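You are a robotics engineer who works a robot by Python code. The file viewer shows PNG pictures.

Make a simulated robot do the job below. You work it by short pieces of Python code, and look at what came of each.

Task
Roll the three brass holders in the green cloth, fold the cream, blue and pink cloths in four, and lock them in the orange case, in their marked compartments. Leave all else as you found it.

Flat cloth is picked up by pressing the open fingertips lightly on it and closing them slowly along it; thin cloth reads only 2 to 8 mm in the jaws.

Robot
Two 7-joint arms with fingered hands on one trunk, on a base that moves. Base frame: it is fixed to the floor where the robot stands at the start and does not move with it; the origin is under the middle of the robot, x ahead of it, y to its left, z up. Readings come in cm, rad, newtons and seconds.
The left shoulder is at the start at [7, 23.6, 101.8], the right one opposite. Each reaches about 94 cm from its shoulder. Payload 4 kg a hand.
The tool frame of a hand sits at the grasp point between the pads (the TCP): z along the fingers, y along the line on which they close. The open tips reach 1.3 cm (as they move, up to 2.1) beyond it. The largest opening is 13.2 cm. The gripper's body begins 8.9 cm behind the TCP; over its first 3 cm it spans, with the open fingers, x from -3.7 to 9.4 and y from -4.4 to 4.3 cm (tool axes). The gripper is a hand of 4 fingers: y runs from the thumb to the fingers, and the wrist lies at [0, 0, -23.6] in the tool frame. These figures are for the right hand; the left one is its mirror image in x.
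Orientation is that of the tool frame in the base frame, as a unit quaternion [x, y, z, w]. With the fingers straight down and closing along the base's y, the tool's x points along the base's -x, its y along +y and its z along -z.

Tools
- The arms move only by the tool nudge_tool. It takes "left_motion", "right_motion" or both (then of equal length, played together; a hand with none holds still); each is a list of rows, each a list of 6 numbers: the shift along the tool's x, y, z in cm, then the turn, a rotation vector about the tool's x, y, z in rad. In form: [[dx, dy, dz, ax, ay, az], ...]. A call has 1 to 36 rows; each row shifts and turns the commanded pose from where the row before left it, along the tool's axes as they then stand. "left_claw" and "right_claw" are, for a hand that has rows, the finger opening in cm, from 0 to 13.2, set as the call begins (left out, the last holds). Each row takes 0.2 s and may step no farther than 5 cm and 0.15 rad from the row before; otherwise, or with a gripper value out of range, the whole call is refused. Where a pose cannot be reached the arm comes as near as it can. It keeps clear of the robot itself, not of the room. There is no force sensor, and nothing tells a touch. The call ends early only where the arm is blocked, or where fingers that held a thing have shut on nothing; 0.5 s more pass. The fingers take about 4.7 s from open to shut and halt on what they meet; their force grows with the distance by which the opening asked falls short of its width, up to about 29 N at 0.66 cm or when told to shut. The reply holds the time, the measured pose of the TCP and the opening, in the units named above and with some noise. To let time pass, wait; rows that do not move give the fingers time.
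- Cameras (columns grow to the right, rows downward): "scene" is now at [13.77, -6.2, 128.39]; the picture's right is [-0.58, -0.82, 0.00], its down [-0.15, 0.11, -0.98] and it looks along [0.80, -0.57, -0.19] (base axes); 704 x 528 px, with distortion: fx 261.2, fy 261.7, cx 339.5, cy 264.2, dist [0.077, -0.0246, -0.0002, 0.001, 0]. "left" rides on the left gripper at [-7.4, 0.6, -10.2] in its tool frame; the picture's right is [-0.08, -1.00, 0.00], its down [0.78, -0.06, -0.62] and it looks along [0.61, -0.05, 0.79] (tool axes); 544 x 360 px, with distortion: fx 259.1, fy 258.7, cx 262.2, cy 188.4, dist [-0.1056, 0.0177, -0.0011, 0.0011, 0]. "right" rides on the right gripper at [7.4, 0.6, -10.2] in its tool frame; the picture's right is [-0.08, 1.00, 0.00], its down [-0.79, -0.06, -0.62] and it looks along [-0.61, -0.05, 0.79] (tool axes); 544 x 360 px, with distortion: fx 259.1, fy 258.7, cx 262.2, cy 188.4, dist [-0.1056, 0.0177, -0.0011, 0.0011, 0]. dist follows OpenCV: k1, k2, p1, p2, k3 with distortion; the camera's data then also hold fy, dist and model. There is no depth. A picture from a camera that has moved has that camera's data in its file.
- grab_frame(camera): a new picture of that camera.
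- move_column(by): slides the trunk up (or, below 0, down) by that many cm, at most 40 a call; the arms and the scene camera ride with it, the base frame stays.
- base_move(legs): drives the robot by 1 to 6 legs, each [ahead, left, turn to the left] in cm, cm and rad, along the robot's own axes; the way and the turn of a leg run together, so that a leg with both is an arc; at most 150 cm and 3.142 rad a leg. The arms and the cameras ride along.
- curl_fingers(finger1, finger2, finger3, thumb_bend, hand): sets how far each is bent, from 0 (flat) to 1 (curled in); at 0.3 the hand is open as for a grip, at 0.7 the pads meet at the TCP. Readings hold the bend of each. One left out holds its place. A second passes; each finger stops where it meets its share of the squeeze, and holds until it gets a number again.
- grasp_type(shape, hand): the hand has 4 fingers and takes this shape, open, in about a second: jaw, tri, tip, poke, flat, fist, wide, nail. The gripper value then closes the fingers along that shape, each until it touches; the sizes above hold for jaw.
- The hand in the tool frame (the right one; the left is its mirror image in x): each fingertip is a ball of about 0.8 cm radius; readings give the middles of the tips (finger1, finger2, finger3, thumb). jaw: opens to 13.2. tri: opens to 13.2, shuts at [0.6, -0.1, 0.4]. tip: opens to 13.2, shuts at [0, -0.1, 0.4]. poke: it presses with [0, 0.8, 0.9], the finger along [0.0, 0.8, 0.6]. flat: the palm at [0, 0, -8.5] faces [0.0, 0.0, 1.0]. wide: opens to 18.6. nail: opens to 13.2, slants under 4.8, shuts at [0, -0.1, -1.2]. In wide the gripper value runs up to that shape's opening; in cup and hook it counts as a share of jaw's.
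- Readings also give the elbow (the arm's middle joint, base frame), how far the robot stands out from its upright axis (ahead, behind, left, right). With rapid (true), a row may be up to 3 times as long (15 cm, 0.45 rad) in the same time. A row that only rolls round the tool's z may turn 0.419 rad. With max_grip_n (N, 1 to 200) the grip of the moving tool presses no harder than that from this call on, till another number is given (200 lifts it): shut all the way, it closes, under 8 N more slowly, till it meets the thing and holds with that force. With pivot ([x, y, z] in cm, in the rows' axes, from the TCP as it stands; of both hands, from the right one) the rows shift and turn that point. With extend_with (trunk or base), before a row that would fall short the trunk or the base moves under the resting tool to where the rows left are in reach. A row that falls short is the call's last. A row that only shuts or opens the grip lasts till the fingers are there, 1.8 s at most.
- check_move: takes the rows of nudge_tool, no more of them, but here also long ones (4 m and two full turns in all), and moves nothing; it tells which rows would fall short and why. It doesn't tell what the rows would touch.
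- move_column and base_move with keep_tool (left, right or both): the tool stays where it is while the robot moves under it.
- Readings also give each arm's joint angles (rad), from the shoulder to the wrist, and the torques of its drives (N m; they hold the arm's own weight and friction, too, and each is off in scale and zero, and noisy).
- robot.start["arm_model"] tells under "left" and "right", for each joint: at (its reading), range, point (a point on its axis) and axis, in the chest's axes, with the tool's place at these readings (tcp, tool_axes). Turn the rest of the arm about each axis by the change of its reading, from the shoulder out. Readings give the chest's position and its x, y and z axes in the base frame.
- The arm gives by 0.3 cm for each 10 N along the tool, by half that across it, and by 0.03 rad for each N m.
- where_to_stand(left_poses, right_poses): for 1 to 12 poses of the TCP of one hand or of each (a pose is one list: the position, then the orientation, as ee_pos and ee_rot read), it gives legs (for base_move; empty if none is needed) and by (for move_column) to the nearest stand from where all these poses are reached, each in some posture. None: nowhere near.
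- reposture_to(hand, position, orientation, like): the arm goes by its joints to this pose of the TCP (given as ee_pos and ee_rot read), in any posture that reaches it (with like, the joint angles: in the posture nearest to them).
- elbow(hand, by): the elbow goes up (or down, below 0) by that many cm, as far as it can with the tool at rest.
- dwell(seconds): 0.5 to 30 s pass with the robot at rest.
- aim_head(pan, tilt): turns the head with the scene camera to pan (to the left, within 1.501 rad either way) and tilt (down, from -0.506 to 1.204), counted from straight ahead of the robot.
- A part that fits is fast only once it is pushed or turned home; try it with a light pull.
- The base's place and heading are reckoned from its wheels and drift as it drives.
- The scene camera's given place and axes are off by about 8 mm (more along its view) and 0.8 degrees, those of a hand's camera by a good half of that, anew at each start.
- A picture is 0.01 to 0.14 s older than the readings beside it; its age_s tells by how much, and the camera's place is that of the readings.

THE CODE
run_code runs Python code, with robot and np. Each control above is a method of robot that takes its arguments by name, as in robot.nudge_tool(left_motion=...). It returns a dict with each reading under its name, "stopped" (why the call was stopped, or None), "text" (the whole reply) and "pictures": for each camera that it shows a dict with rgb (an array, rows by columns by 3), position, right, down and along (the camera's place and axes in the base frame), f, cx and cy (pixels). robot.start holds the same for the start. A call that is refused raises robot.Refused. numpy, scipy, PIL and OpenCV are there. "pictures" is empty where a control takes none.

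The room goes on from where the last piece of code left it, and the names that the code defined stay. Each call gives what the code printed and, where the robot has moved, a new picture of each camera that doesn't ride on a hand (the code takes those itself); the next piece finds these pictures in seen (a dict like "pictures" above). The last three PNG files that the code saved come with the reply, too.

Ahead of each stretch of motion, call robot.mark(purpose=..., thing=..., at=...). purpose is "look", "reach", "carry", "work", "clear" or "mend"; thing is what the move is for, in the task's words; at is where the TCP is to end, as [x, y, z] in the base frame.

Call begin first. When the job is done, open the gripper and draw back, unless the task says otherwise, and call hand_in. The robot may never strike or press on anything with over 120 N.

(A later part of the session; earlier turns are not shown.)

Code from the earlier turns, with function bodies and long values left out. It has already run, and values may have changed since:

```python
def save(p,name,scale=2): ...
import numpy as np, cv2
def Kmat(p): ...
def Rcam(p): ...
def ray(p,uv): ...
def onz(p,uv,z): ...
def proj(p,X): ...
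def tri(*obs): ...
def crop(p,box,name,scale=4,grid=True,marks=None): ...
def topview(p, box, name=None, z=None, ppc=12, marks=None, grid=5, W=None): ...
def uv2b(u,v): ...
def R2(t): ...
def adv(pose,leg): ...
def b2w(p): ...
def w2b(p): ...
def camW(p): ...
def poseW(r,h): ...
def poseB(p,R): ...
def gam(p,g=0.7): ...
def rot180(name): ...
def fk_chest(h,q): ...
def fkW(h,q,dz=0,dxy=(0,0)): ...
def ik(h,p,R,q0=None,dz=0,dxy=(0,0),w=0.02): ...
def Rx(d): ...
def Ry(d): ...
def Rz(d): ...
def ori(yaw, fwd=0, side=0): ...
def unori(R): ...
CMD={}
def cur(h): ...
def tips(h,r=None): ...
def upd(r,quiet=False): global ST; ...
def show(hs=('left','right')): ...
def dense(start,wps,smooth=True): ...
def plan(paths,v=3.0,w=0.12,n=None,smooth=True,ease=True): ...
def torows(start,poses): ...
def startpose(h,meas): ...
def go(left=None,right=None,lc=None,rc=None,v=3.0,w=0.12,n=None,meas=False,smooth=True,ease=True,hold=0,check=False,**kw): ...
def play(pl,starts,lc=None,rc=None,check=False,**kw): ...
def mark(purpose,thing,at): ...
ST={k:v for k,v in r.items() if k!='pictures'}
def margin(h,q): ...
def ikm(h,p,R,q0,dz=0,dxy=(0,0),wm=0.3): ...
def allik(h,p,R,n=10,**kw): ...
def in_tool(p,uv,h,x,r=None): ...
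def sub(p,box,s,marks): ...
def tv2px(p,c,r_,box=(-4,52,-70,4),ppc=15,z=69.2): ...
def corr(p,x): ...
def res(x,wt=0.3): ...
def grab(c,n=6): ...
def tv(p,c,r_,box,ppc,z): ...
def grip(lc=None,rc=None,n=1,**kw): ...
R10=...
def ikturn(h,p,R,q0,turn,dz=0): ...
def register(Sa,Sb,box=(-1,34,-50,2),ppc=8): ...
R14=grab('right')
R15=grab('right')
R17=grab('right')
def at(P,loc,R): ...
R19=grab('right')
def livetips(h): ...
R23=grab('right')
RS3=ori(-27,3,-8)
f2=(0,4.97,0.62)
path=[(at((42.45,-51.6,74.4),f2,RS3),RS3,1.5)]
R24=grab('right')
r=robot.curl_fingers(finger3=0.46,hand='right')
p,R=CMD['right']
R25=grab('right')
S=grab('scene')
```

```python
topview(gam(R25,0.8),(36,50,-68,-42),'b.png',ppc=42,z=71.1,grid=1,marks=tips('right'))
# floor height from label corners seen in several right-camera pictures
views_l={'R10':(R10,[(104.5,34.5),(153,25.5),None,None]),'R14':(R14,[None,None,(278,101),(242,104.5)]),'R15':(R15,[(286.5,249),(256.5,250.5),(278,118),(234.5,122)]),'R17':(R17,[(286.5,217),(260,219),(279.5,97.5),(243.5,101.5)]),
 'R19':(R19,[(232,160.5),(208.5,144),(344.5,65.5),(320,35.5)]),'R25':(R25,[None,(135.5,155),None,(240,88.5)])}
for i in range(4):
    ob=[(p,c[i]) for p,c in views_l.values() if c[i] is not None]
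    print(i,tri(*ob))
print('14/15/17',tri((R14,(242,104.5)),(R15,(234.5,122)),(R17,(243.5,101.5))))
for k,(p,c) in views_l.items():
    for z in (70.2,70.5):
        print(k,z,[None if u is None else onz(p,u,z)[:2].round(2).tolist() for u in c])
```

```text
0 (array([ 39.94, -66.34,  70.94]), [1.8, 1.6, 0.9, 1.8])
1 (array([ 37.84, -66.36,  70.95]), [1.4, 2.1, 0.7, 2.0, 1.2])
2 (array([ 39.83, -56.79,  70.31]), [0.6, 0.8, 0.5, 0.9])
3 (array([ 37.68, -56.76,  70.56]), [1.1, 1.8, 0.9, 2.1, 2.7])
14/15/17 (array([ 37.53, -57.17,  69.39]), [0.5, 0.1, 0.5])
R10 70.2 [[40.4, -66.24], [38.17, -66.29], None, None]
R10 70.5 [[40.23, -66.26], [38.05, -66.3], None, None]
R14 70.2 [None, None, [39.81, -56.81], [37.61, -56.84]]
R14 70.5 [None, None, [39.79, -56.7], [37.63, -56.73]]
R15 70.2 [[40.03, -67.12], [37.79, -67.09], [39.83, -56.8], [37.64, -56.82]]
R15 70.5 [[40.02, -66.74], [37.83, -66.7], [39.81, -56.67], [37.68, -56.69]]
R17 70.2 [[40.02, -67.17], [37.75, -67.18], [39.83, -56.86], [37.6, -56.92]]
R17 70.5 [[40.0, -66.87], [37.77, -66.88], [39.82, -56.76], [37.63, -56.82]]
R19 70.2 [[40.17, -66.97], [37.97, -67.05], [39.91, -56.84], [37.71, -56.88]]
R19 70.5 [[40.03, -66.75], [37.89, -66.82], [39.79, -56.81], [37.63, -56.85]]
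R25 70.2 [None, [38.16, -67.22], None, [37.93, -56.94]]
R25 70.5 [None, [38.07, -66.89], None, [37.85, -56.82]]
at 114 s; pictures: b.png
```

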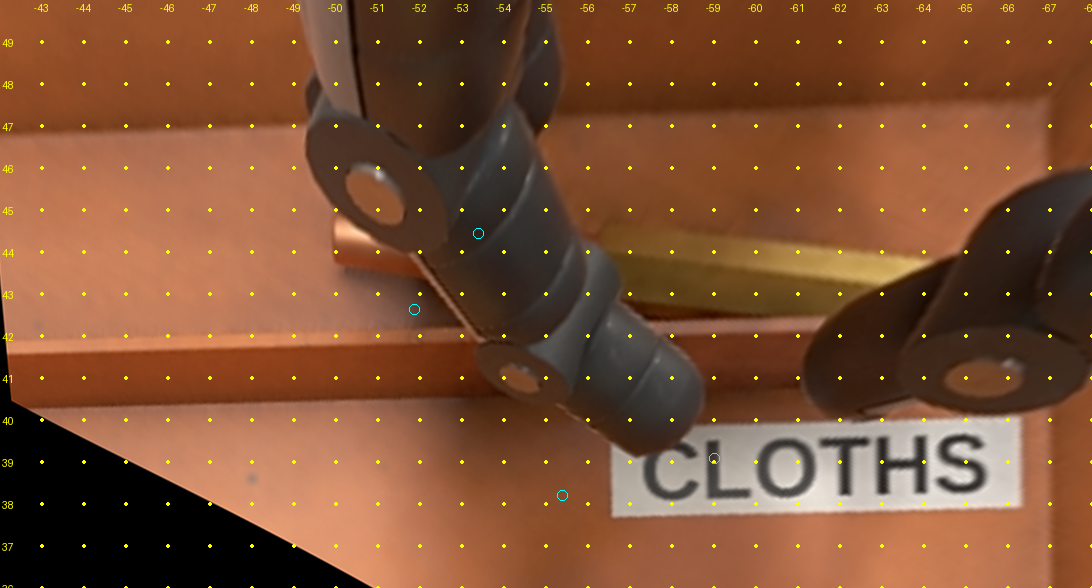

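```python
f2=(0,5.0,0.76)
for fw,sd in ((0,-8),(-2,-8),(0,-14),(-2,-14),(-4,-14)):
    Rt=ori(-28,fw,sd)
    print(fw,sd,end=' '); r=robot.check_move(right_motion=torows(CMD['right'],[(at((42.5,-52.2,73),f2,Rt),Rt),(at((42.5,-52.2,70.9),f2,Rt),Rt)])); print(r['text'].split('\n')[0][:200])
    print('    ',ikm('right',at((42.5,-52.2,70.9),f2,Rt),Rt,np.array(ST['right_joint angles'])))
```

```text
0 -8 every row is in reach
     (array([ 1.72,  0.38, -2.55,  0.43, -1.3 ,  0.75,  0.81]), 0.11306180039653461)
-2 -8 right hand would fall short: row 1 (row 1: joint 3 at its end (1 is at the shoulder); short by 0.5 cm and 0.052 rad; another posture of the arm reaches the last pose; with extend_with the robot looks 
     (array([ 1.7 ,  0.37, -2.55,  0.39, -1.33,  0.76,  0.78]), 0.71293564110299)
0 -14 every row is in reach
     (array([ 1.71,  0.34, -2.55,  0.42, -1.35,  0.66,  0.81]), 0.1435460475870822)
-2 -14 right hand would fall short: row 1 (row 1: joint 3 at its end (1 is at the shoulder); short by 0.3 cm and 0.07 rad; another posture of the arm reaches the last pose; with extend_with the robot looks f
     (array([ 1.69,  0.32, -2.55,  0.38, -1.38,  0.68,  0.78]), 0.7414922456100123)
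-4 -14 right hand would fall short: row 1, 2 (row 1: joint 3 at its end (1 is at the shoulder); short by 0.3 cm and 0.105 rad; another posture of the arm reaches the last pose; with extend_with the robot loo
     (array([ 1.69,  0.32, -2.55,  0.38, -1.39,  0.68,  0.77]), 1.3535811464274452)
at 114 s; pictures: scene
```

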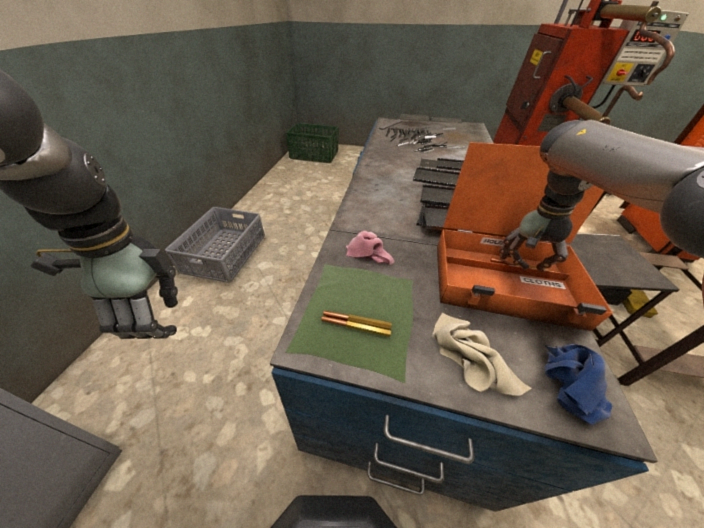

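```python
RS4=ori(-28,0.5,-8)
mark('mend','third brass holder',at((42.55,-52.3,71.0),f2,RS4))
r=robot.curl_fingers(finger3=0.3,hand='right'); upd(r)
go(right=[(at((42.55,-52.3,73.2),f2,RS4),RS4,0.35),(at((42.55,-52.3,71.3),f2,RS4),RS4,0.5)],meas=True)
def rep(h='right'):
    print('cmd z %.2f'%CMD[h][0][2],'meas',cur(h)[0],unori(cur(h)[1]),'tau',ST[h+'_joint torques'],'tips z',tips(h)[:,2])
rep(); t0=ST['right_joint torques'][0]; off=cur('right')[0][2]-CMD['right'][0][2]
for i in range(3):
    p,R=CMD['right']; go(right=[(p+[0,0,-0.25],R)],n=1); rep()
    if t0-ST['right_joint torques'][0]>2.0 or cur('right')[0][2]-CMD['right'][0][2]-off>0.15: break
show(['right'])
R26=grab('right'); topview(gam(R26,0.8),(36,50,-68,-42),'b.png',ppc=42,z=71.1,grid=1,marks=tips('right'))
S=grab('scene',10); crop(gam(S),(470,220,580,300),'a.png',9,marks=proj(S,tips('right')))
```

```text
cmd z 72.65 meas [ 40.3  -56.53  72.82] [-28.    0.7  -7.7] tau [22.74, -1.6, 2.41, -4.01, 0.13, 0.05, -0.11] tips z [72.87 71.5  71.73 72.77]
cmd z 72.40 meas [ 40.3  -56.53  72.78] [-28.    0.9  -7.3] tau [19.94, -2.38, 2.25, -3.36, 0.44, 0.05, -0.12] tips z [72.83 71.49 71.74 72.71]
right [ 40.3  -56.53  72.78] [-28.    0.9  -7.3] w 2.24 q [1.749, 0.417, -2.496, 0.485, -1.304, 0.696, 0.815] tau [19.94, -2.38, 2.25, -3.36, 0.44, 0.05, -0.12]
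   tips [[38.16, -55.65, 72.83], [42.63, -52.2, 71.49], [45.78, -51.21, 71.74], [38.94, -59.29, 72.71]] bend [0.76, 0.44, 0.3, 0.57]
t 117.9 chest z 101.77
at 118 s; pictures: scene, b.png, a.png
```

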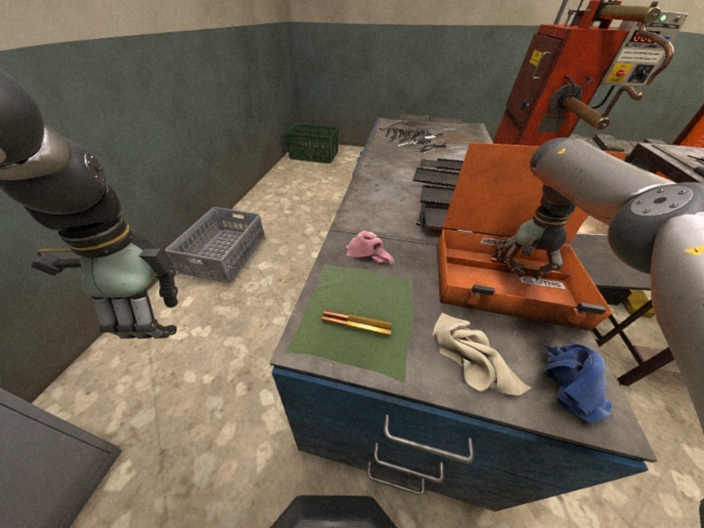

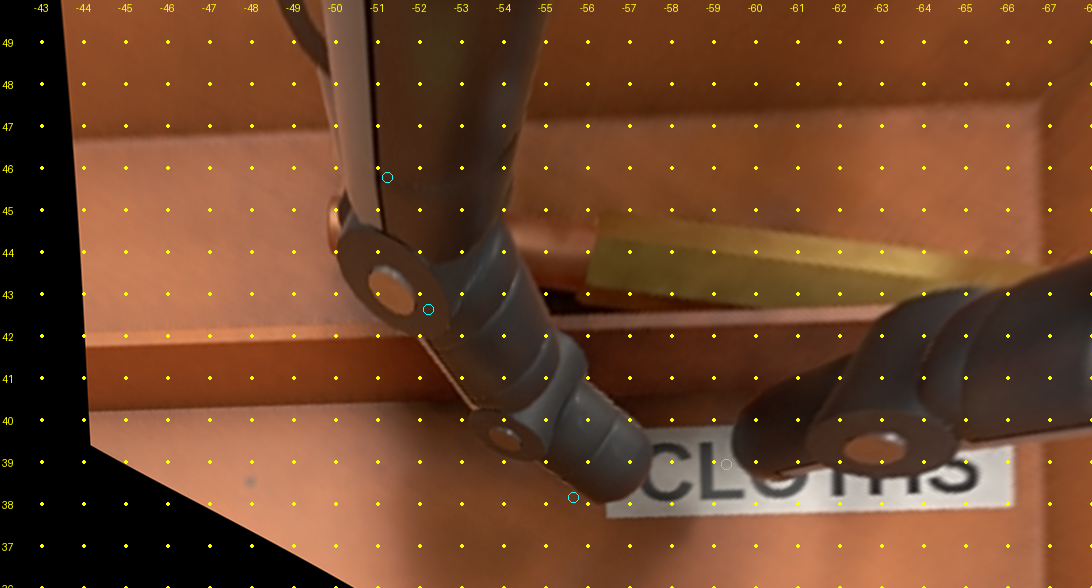

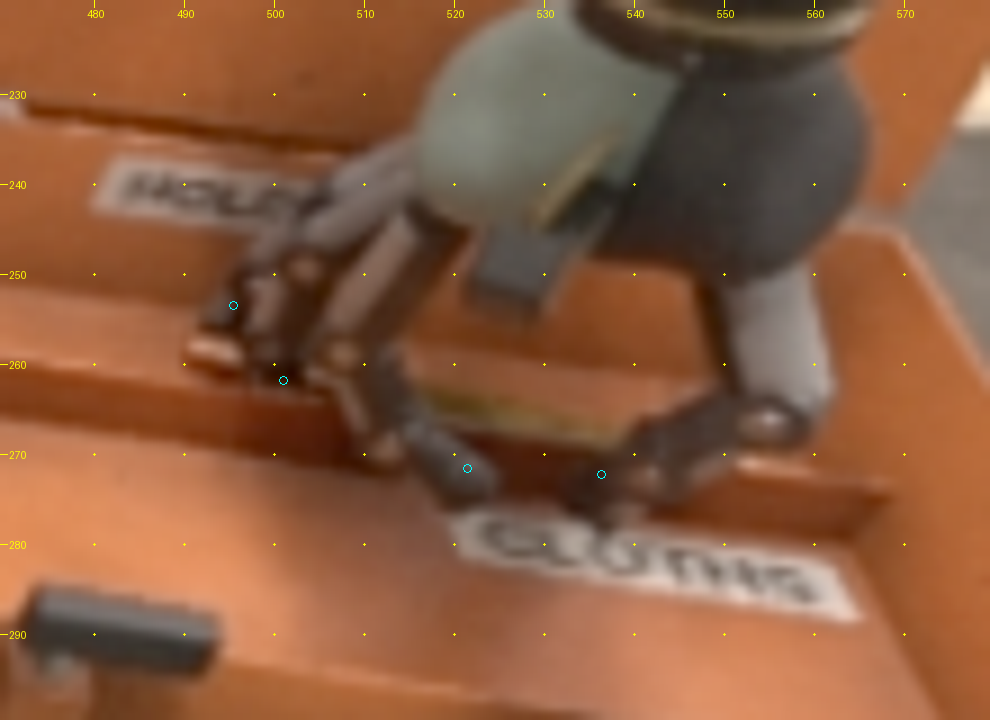

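```python
p,R=CMD['right']; go(right=[(p+[0.1,0,0.2],R)],n=1); rep()
r=robot.curl_fingers(finger3=0.41,hand='right'); upd(r); print(ST['right_fingertips'])
p,R=CMD['right']
mark('carry','third brass holder',p+[0,0,1.6])
go(right=[(p+[0,0,0.15],R,0.05),(p+[0,0,1.6],R,0.25)],ease=False)
show(['right']); print(ST['right_fingertips'])
R27=grab('right'); crop(gam(R27),(180,60,480,260),'a.png',3.5,marks=proj(R27,tips('right')))
S=grab('scene',10); crop(gam(S),(470,220,580,300),'b.png',9,marks=proj(S,tips('right')))
```

```text
cmd z 72.60 meas [ 40.38 -56.56  72.79] [-27.9   0.8  -7.4] tau [21.72, -2.09, 1.59, -4.87, 0.32, -0.14, -0.05] tips z [72.84 71.49 71.73 72.73]
[[2.29, -0.24, -0.19], [0.02, 5.15, 0.78], [-2.39, 6.47, 0.61], [-0.08, -3.05, 0.4]]
right [ 40.36 -56.56  74.14] [-27.8   0.5  -8. ] w 2.24 q [1.752, 0.387, -2.532, 0.433, -1.344, 0.74, 0.773] tau [24.87, -2.1, 1.07, -5.11, 0.05, -0.06, -0.09]
   tips [[38.22, -55.69, 74.19], [42.93, -51.86, 72.7], [45.22, -52.54, 73.08], [39.01, -59.33, 74.11]] bend [0.76, 0.41, 0.39, 0.57]
t 122.0 chest z 101.78
[[2.29, -0.24, -0.19], [0.0, 5.5, 0.8], [-2.37, 5.92, 0.54], [-0.08, -3.05, 0.4]]
at 122 s; pictures: scene, a.png, b.png
```

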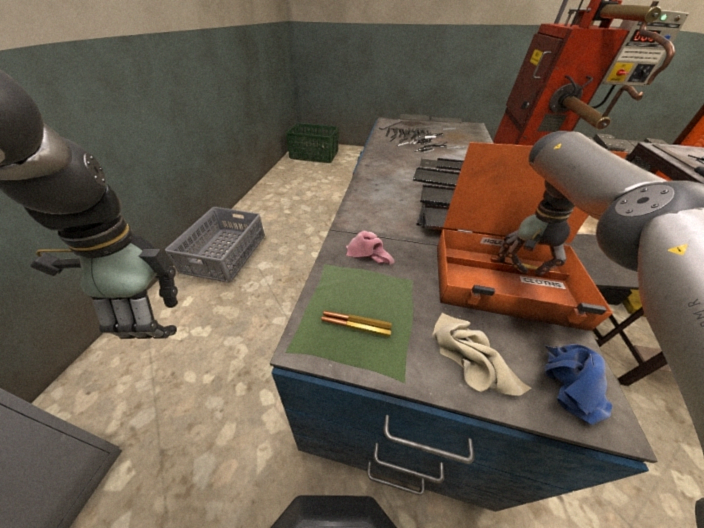

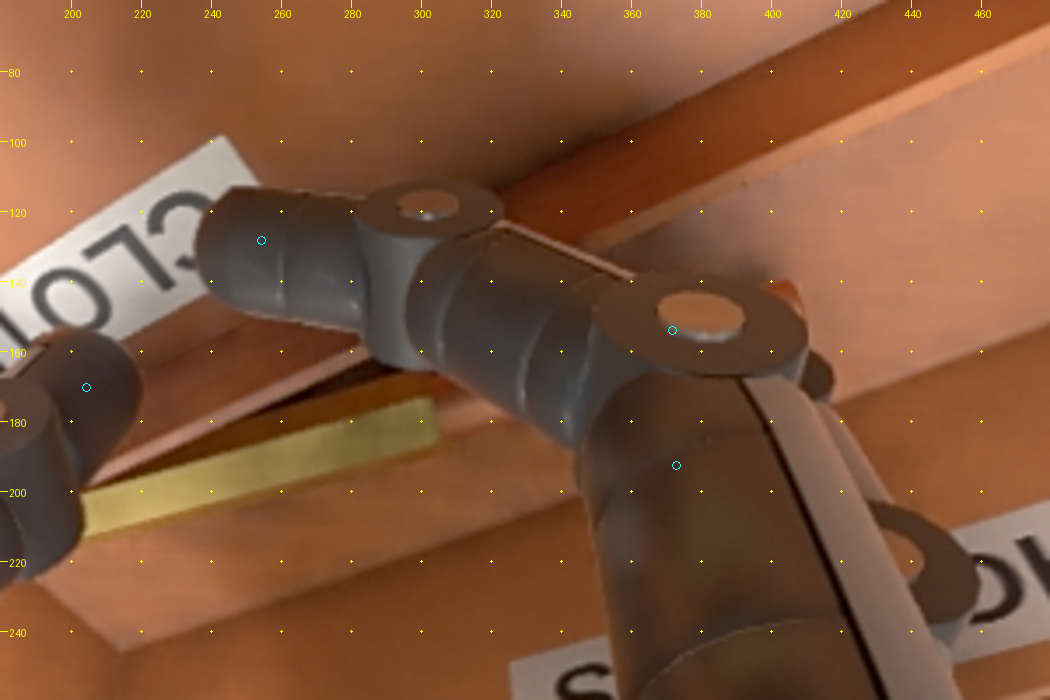

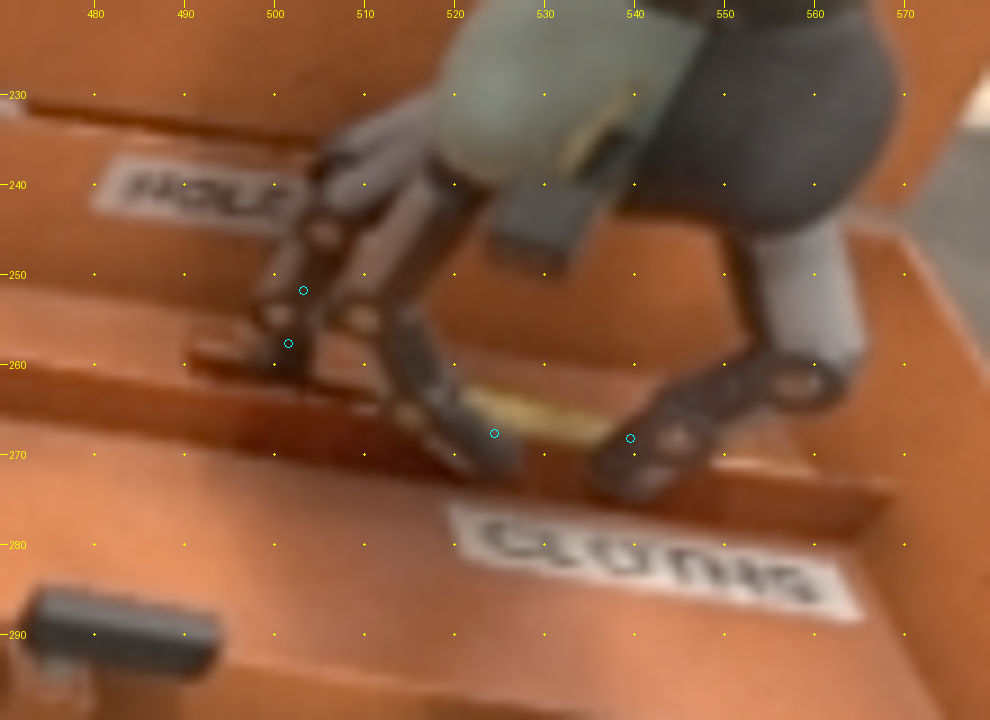

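```python
topview(gam(R27,0.7),(36,50,-68,-42),'b.png',ppc=42,z=71.35,grid=1,marks=tips('right'))
S=grab('scene',10); topview(gam(S,0.8),(36,50,-68,-42),'a.png',ppc=42,z=71.2,grid=1,marks=tips('right'))
print(livetips('right'))
```

```text
[[ 38.17 -55.69  74.2 ]
 [ 42.92 -51.85  72.7 ]
 [ 45.12 -52.63  73.1 ]
 [ 38.8  -59.35  74.1 ]]
at 122 s; pictures: scene, b.png, a.png
```

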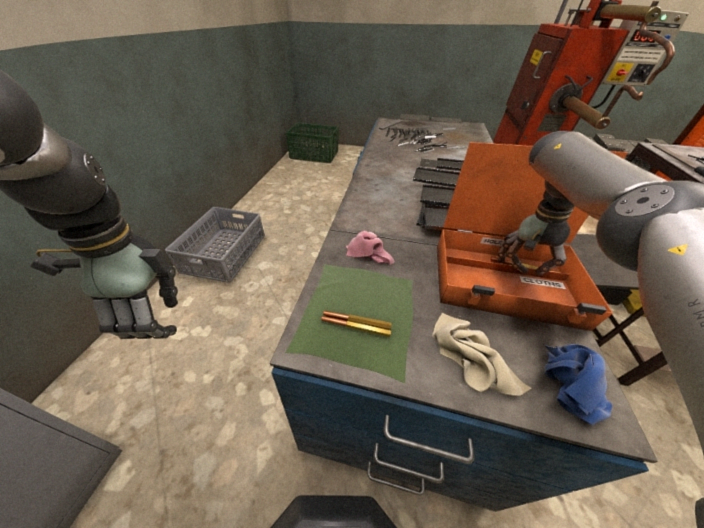

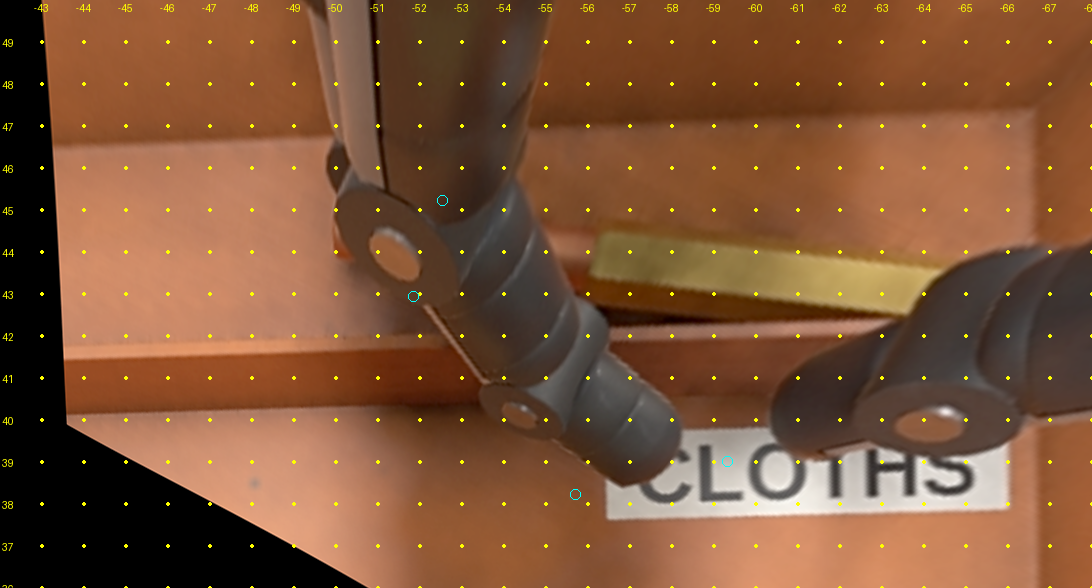

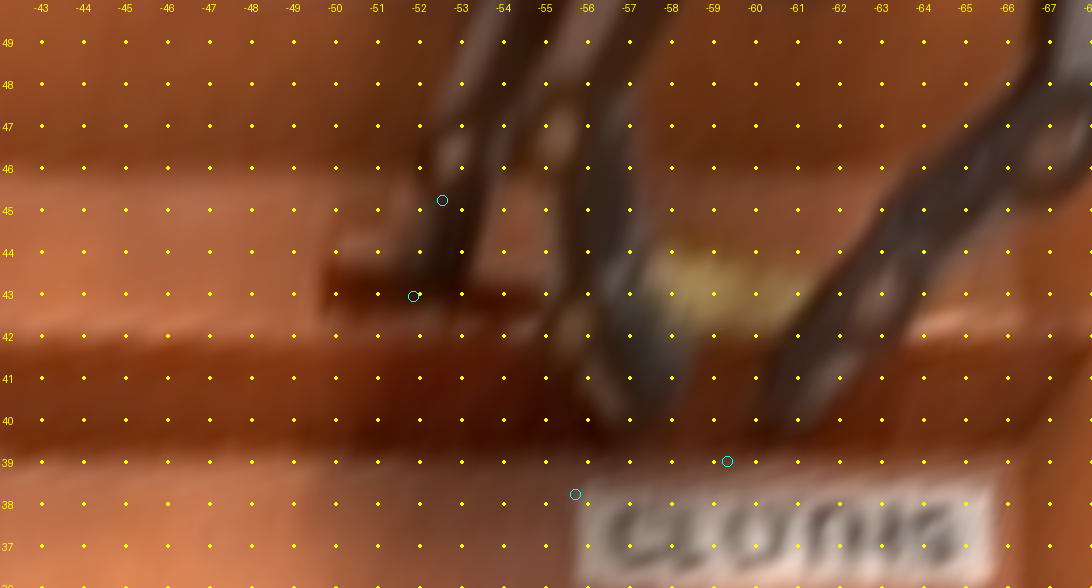

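```python
p,R=CMD['right']
mark('mend','third brass holder',p+[0,0,-1.5])
go(right=[(p+[0.05,-0.3,-0.8],R,0.3)]); rep()
go(right=[(p+[0.05,-0.3,-1.45],R,0.2)]); rep()
print(ST['right_fingertips'])
R28=grab('right'); topview(gam(R28,0.7),(36,50,-68,-42),'b.png',ppc=42,z=71.35,grid=1,marks=tips('right'))
```

```text
cmd z 73.40 meas [ 40.43 -56.93  73.36] [-27.8   0.5  -7.9] tau [24.21, -1.69, 1.19, -5.47, 0.1, -0.17, -0.06] tips z [73.41 71.92 72.3  73.33]
cmd z 72.75 meas [ 40.4  -56.86  72.88] [-28.    0.7  -7.7] tau [22.68, -0.68, 1.62, -4.34, 0.01, -0.3, -0.14] tips z [72.93 71.47 71.99 72.83]
[[2.29, -0.24, -0.19], [0.01, 5.57, 0.79], [-2.27, 5.85, 0.4], [-0.08, -3.05, 0.4]]
at 124 s; pictures: scene, b.png
```

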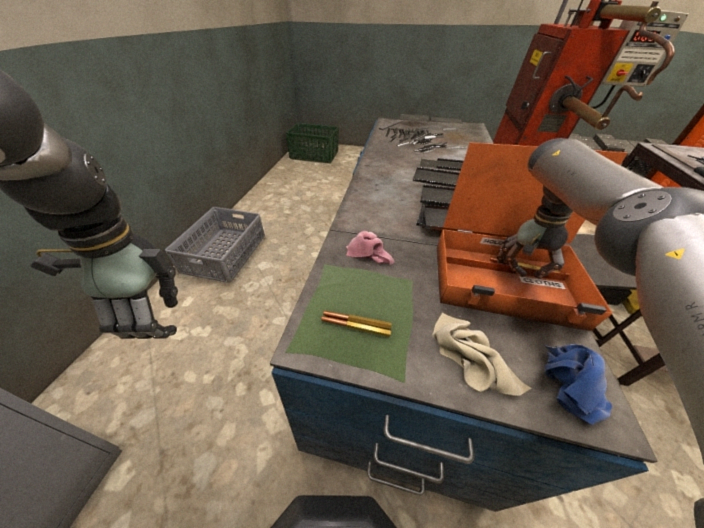

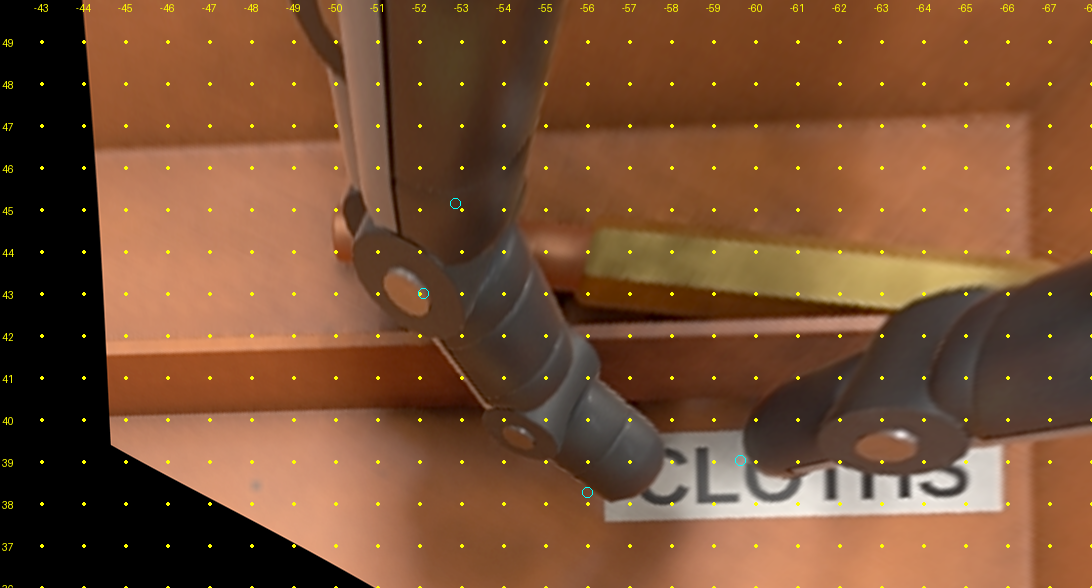

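```python
p,R=CMD['right']
mark('mend','third brass holder',p+[-0.6,4,0])
R2t=ori(-28,0.5,-6)
go(right=[(p+[0,0.1,-0.15],R,0.2),(p+[0.0,3.0,-0.15],R,0.5),(p+[-0.6,4.3,-0.15],R,0.4)]); rep()
print(ST['right_fingertips'])
R29=grab('right'); topview(gam(R29,0.7),(36,50,-68,-42),'b.png',ppc=42,z=71.35,grid=1,marks=tips('right'))
```

```text
cmd z 72.60 meas [ 39.89 -52.64  72.87] [-28.4   1.   -7.5] tau [21.39, -2.68, 3.21, -2.69, -0.11, 0.47, -0.22] tips z [72.91 71.45 72.02 72.81]
[[2.29, -0.24, -0.19], [-0.01, 5.39, 0.85], [-2.27, 5.85, 0.4], [-0.08, -3.05, 0.4]]
at 127 s; pictures: scene, b.png
```

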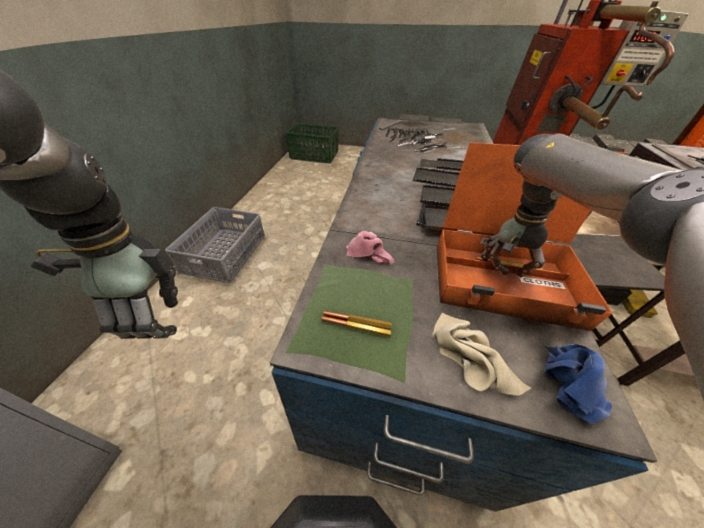

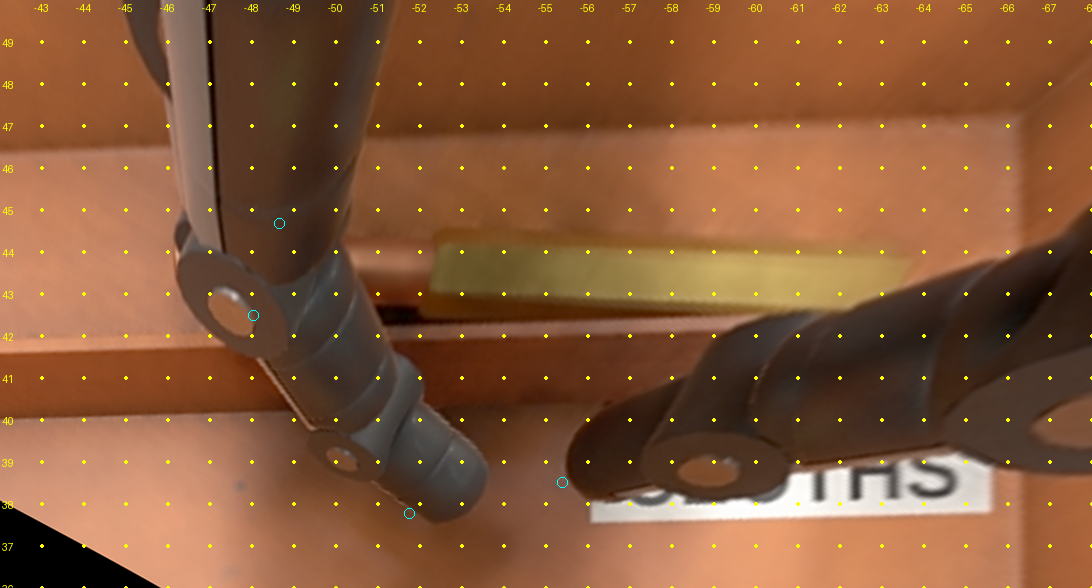

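```python
p,R=CMD['right']
RW=ori(-8,13,0)
path=[(p+[0,0,3],R,1.0),((41.5,-54,81),RW,2.0)]
r=go(right=path+[((44.4,-54.4,71.2),RW)],check=True)
mark('reach','third brass holder',(44.4,-54.4,71.2))
go(right=path)
r=robot.grasp_type(shape='wide',hand='right'); upd(r); print(ST['right_fingertips'],ST['right_bend'],ST['right_grip_width'],ST['time_s'])
r=robot.curl_fingers(finger2=1.0,finger3=1.0,hand='right'); upd(r); print(ST['right_fingertips'],ST['right_bend'],ST['right_grip_width'],ST['time_s'])
show(['right'])
R30=grab('right'); crop(gam(R30),(0,0,544,360),'a.png',2.2,marks=proj(R30,tips('right')))
topview(gam(R30,0.7),(36,50,-68,-42),'b.png',ppc=42,z=71.35,grid=1,marks=tips('right'))
```

```text
11 rows: every row is in reach
right fingertips at the last pose, as now bent (base frame): [[107.2, -20.2, 70.8], [103.7, -15.1, 70.4], [104.5, -13.1, 71.4], [110.9, -19.7, 70.7]]
[[2.35, 9.35, -0.51], [0.07, 10.09, -1.23], [-2.27, 10.01, -1.13], [0.0, -9.69, -1.05]] [0.11, 0.03, 0.05, 0.34] 14.75 130.5
[[2.29, 10.2, -1.29], [0.02, 3.62, 1.21], [-2.32, 3.65, 1.24], [0.04, -10.29, -1.71]] [0.02, 0.51, 0.51, 0.0] 19.2 132.6
right [ 41.48 -54.06  80.93] [-8.2 13.  -0. ] w 19.2 q [2.047, 0.7, -2.299, 1.009, -1.201, 0.408, 0.689] tau [20.67, -5.76, 6.03, -3.68, 0.4, 0.02, -0.09]
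   tips [[40.4, -43.63, 82.0], [42.24, -50.47, 79.86], [44.5, -50.77, 80.35], [39.63, -64.24, 82.26]] bend [0.02, 0.51, 0.51, 0.0]
t 132.6 chest z 101.79
at 133 s; pictures: scene, a.png, b.png
```

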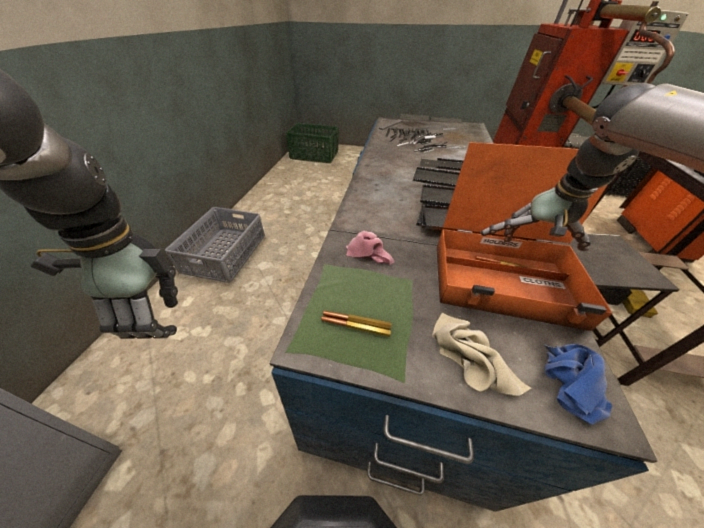

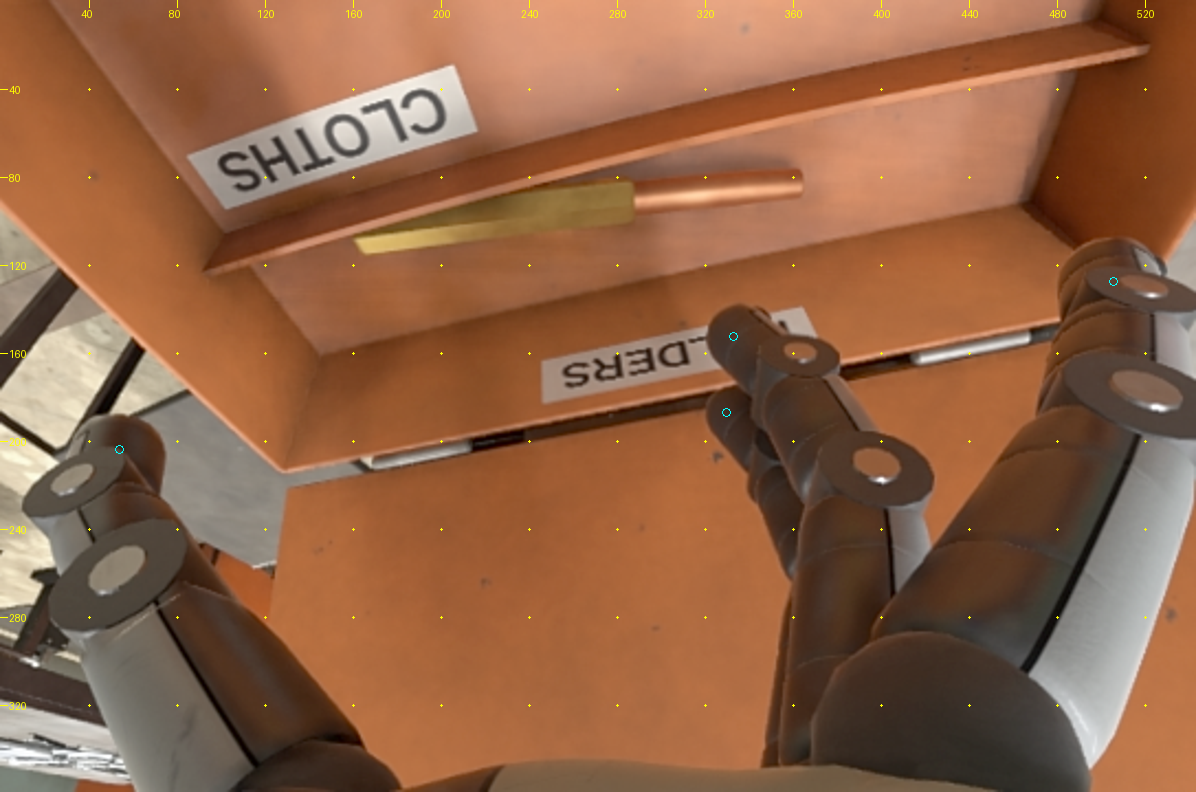

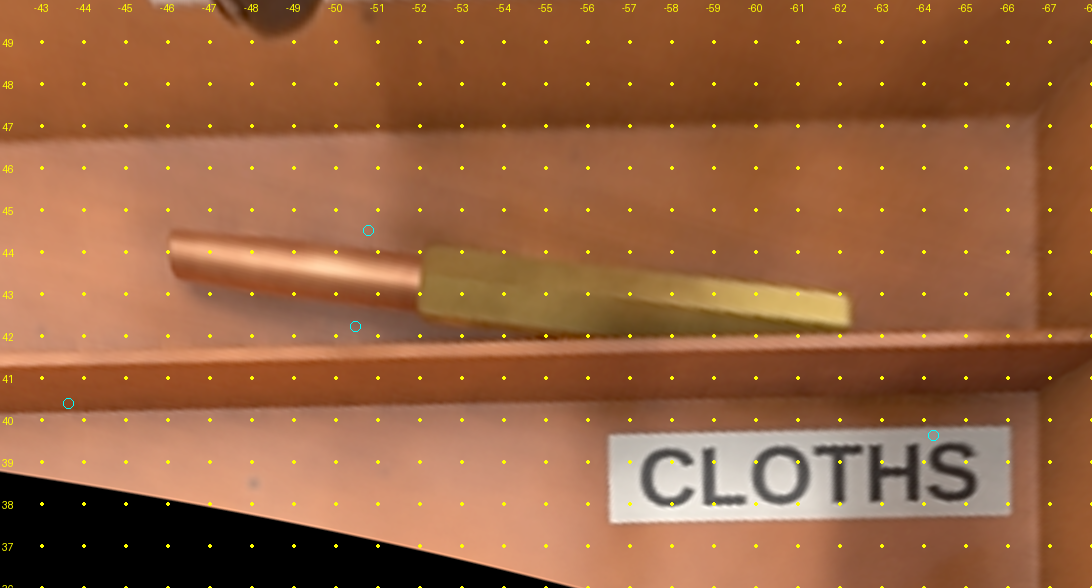

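```python
print('f1 DIP',in_tool(R30,(519,129.5),'right',3.3),'PIP',in_tool(R30,(519,177),'right',3.35),'th DIP',in_tool(R30,(32.5,217.5),'right',1.0),'PIP',in_tool(R30,(53,257.5),'right',1.1))
for t in (10,12,14,16):
    R=ori(-12.3,t,0); th=np.array([0,-9.1,-0.75]); f1=np.array([2.3,9.1,-0.45])
    p=at((42.5,-63.2,71.6),th,R); print(t,p,p+R@f1,ikm('right',p,R,np.array(ST['right_joint angles'])))
```

```text
f1 DIP [ 3.3   8.5  -3.39] PIP [ 3.35  6.4  -5.88] th DIP [ 1.   -9.31 -3.71] PIP [ 1.1 -6.8 -5.8]
10 [ 44.54 -54.31  71.2 ] [ 44.16 -44.93  71.59] (array([ 1.7 ,  0.5 , -2.27,  0.5 , -1.15,  0.56,  0.59]), 0.01258684420912015)
12 [ 44.55 -54.31  71.27] [ 44.16 -44.93  71.65] (array([ 1.73,  0.58, -2.18,  0.64, -1.14,  0.42,  0.62]), 0.004525359561033676)
14 [ 44.56 -54.31  71.34] [ 44.15 -44.93  71.7 ] (array([ 1.75,  0.64, -2.13,  0.75, -1.11,  0.33,  0.65]), 0.0025621609565037715)
16 [ 44.57 -54.31  71.41] [ 44.15 -44.93  71.76] (array([ 1.75,  0.69, -2.09,  0.84, -1.09,  0.26,  0.68]), 0.0017935700391644041)
at 133 s; pictures: none, as the robot has not moved
```

```python
r=robot.curl_fingers(finger1=0.06,thumb_bend=0.06,hand='right'); upd(r); print(ST['right_fingertips'],ST['right_bend'])
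RW=ori(-12.3,12,0)
go(right=[((44.4,-54.3,74.3),RW,1.5)],meas=True)
show(['right']); print(ST['right_fingertips'])
R31=grab('right'); crop(gam(R31),(0,0,544,360),'a.png',2.2,marks=proj(R31,tips('right')))
topview(gam(R31,0.7),(36,50,-68,-42),'b.png',ppc=42,z=71.35,grid=1,marks=tips('right'))
```

```text
[[2.23, 9.73, -0.74], [0.03, -0.92, -0.22], [-2.3, -0.92, -0.29], [-0.01, -9.42, -0.69]] [0.06, 0.79, 0.78, 0.28]
right [ 44.45 -54.3   74.27] [-12.1  12.    0.2] w 18.02 q [1.819, 0.595, -2.234, 0.714, -1.154, 0.449, 0.649] tau [23.95, -2.57, 4.87, -3.43, 0.49, -0.19, -0.12]
   tips [[44.17, -44.32, 74.99], [43.47, -56.49, 76.42], [45.71, -56.89, 77.09], [42.28, -63.87, 74.79]] bend [0.06, 0.9, 0.91, 0.3]
t 135.6 chest z 101.82
[[2.23, 9.73, -0.74], [0.04, -2.24, -2.31], [-2.32, -2.14, -2.5], [-0.04, -9.78, -0.99]]
at 136 s; pictures: scene, a.png, b.png
```

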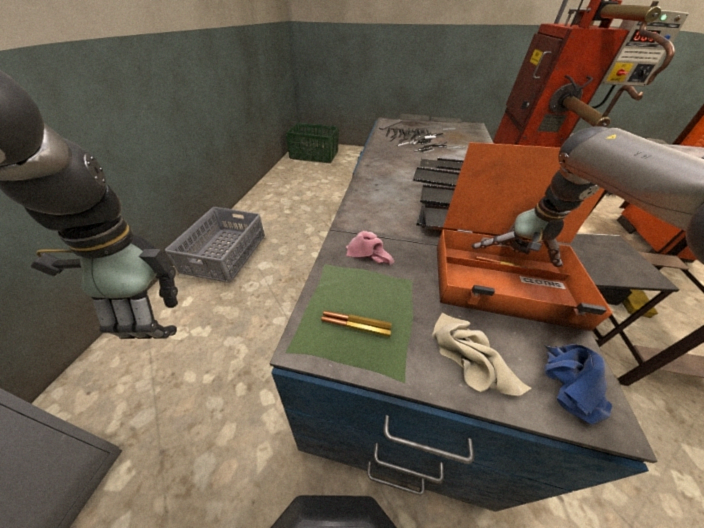

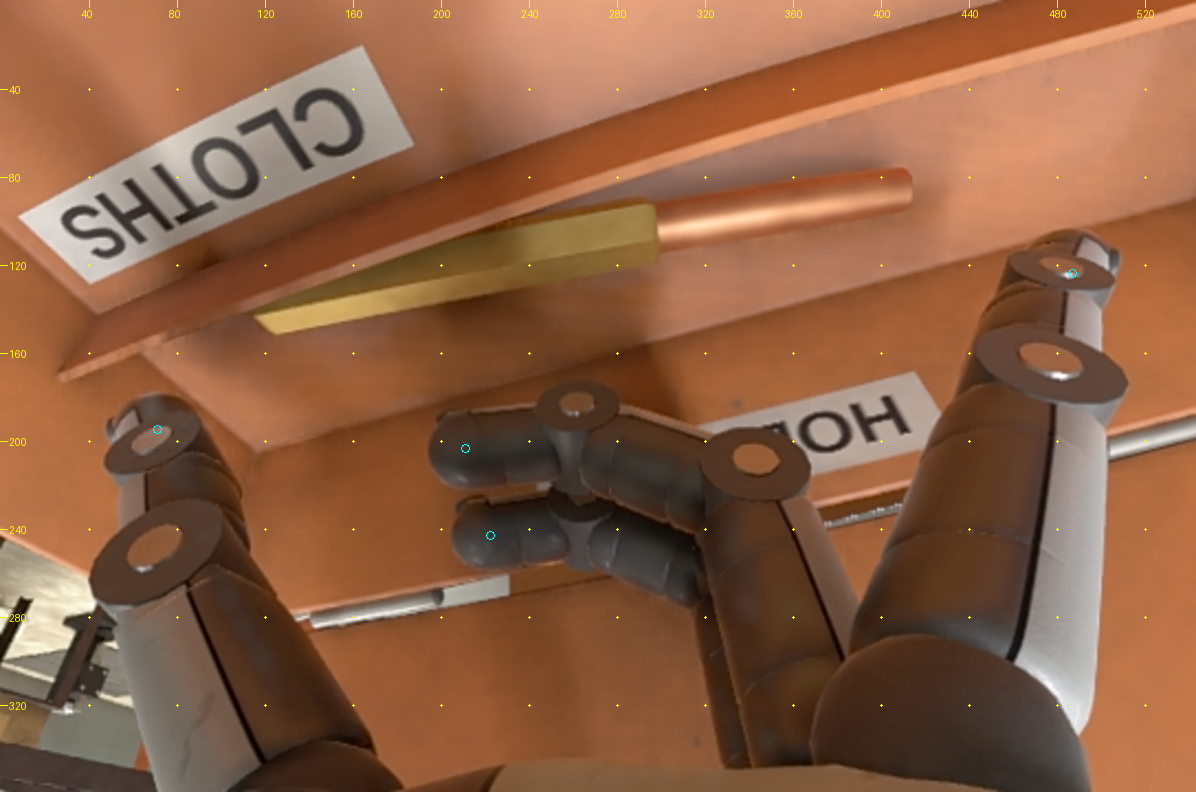

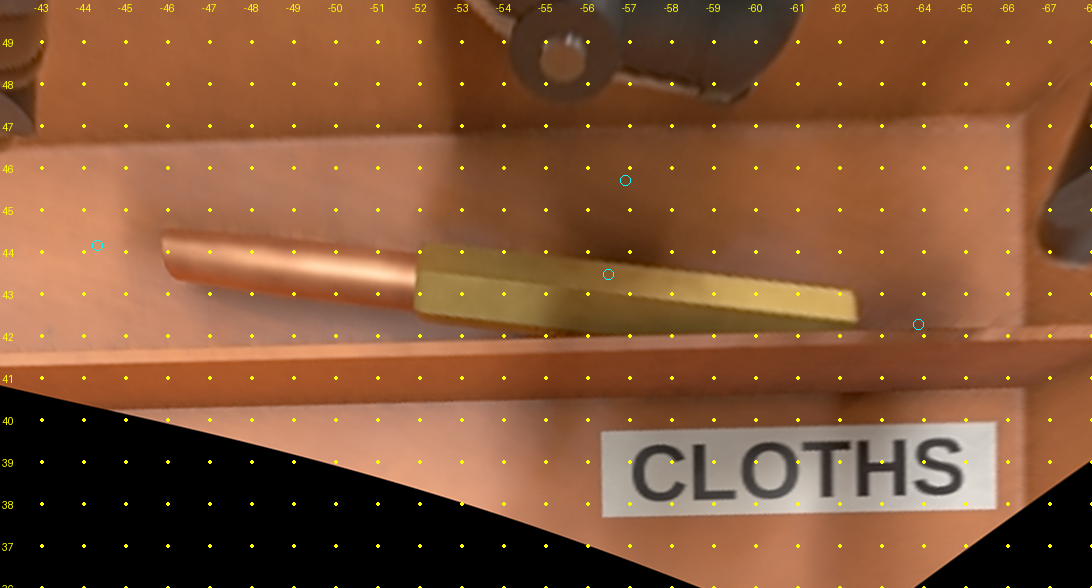

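```python
RW=ori(-12.2,12,-0.6)
go(right=[((44.55,-54.1,71.45),RW,0.6)],meas=True); rep()
print(tips('right'))
R32=grab('right'); crop(gam(R32),(0,0,544,360),'a.png',2.2,marks=proj(R32,tips('right')))
```

```text
cmd z 71.45 meas [ 44.55 -54.04  71.46] [-12.1  12.2  -0.3] tau [23.93, -1.76, 4.83, -3.4, 0.43, -0.2, -0.09] tips z [72.1  75.56 76.03 72.05]
[[ 44.26 -44.05  72.1 ]
 [ 43.22 -56.07  75.56]
 [ 45.36 -56.68  76.03]
 [ 42.37 -63.61  72.05]]
at 137 s; pictures: scene, a.png
```

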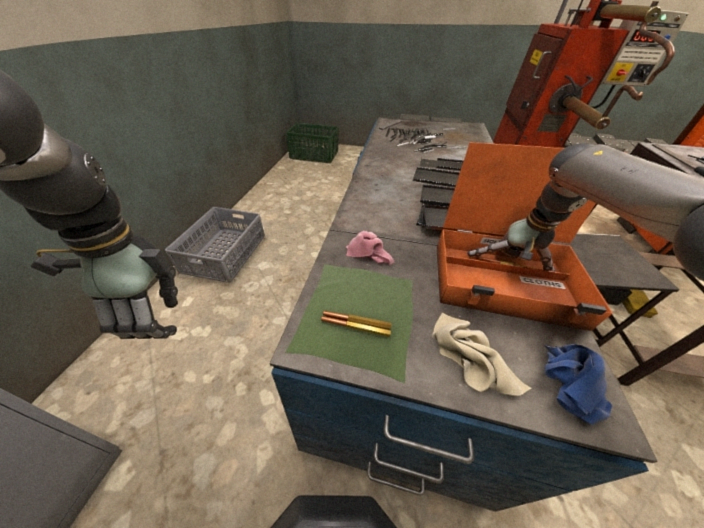

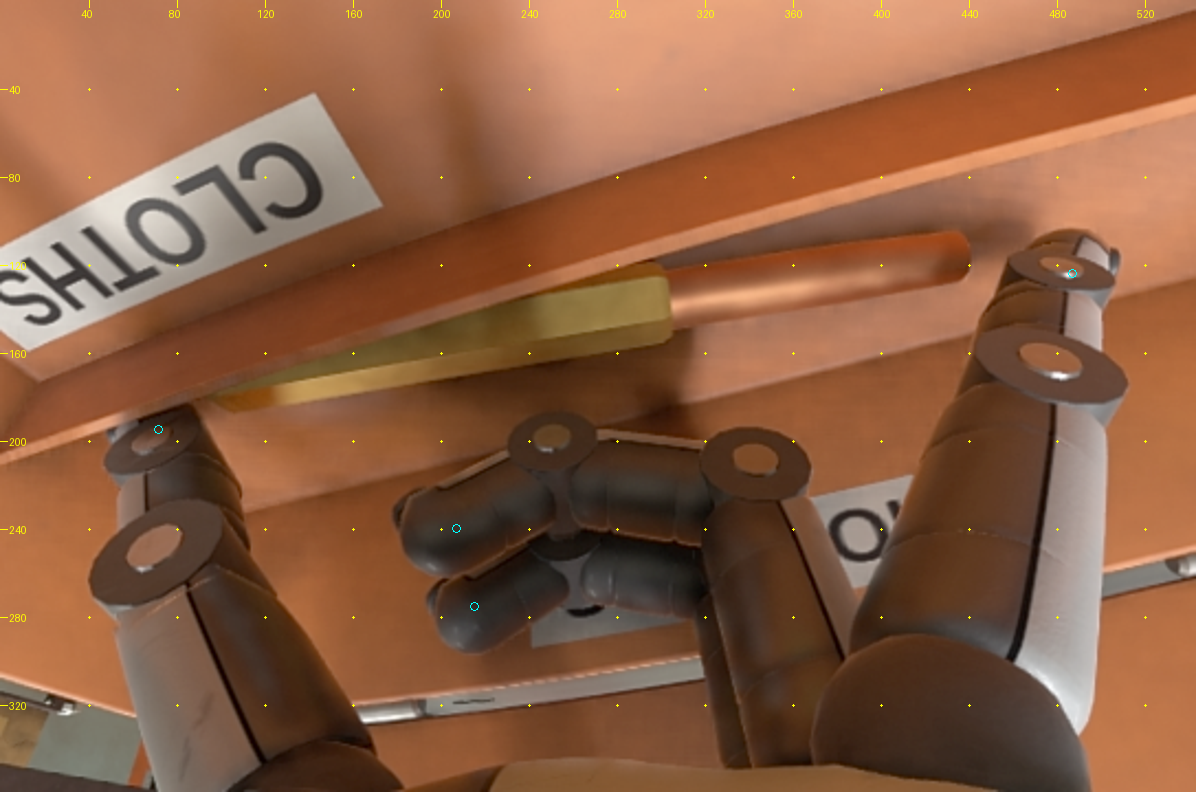

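```python
r=robot.curl_fingers(finger1=0.3,thumb_bend=0.3,hand='right'); upd(r); print(ST['right_fingertips'],ST['right_bend'])
r=robot.dwell(seconds=1.0); upd(r); print(ST['right_fingertips'],ST['right_bend'])
show(['right'])
R33=grab('right'); crop(gam(R33),(0,0,544,360),'a.png',2.2,marks=proj(R33,tips('right')))
```

```text
[[2.3, 9.0, -0.17], [0.03, -2.19, -4.41], [-2.28, -2.24, -4.28], [0.03, -7.66, 0.39]] [0.12, 1.0, 1.0, 0.24]
[[2.27, 8.95, -0.22], [0.03, -2.19, -4.41], [-2.28, -2.24, -4.28], [0.01, -7.82, 0.14]] [0.13, 1.0, 1.0, 0.26]
right [ 44.71 -53.98  71.88] [-11.2  12.2  -0.2] w 15.36 q [1.77, 0.585, -2.225, 0.696, -1.114, 0.433, 0.651] tau [18.83, -1.36, 2.59, -2.8, -1.06, 0.25, 0.27]
   tips [[44.19, -44.76, 71.96], [43.33, -56.11, 76.1], [45.56, -56.6, 76.45], [43.24, -61.65, 71.45]] bend [0.13, 1.0, 1.0, 0.26]
t 139.5 chest z 101.82
at 139 s; pictures: scene, a.png
```

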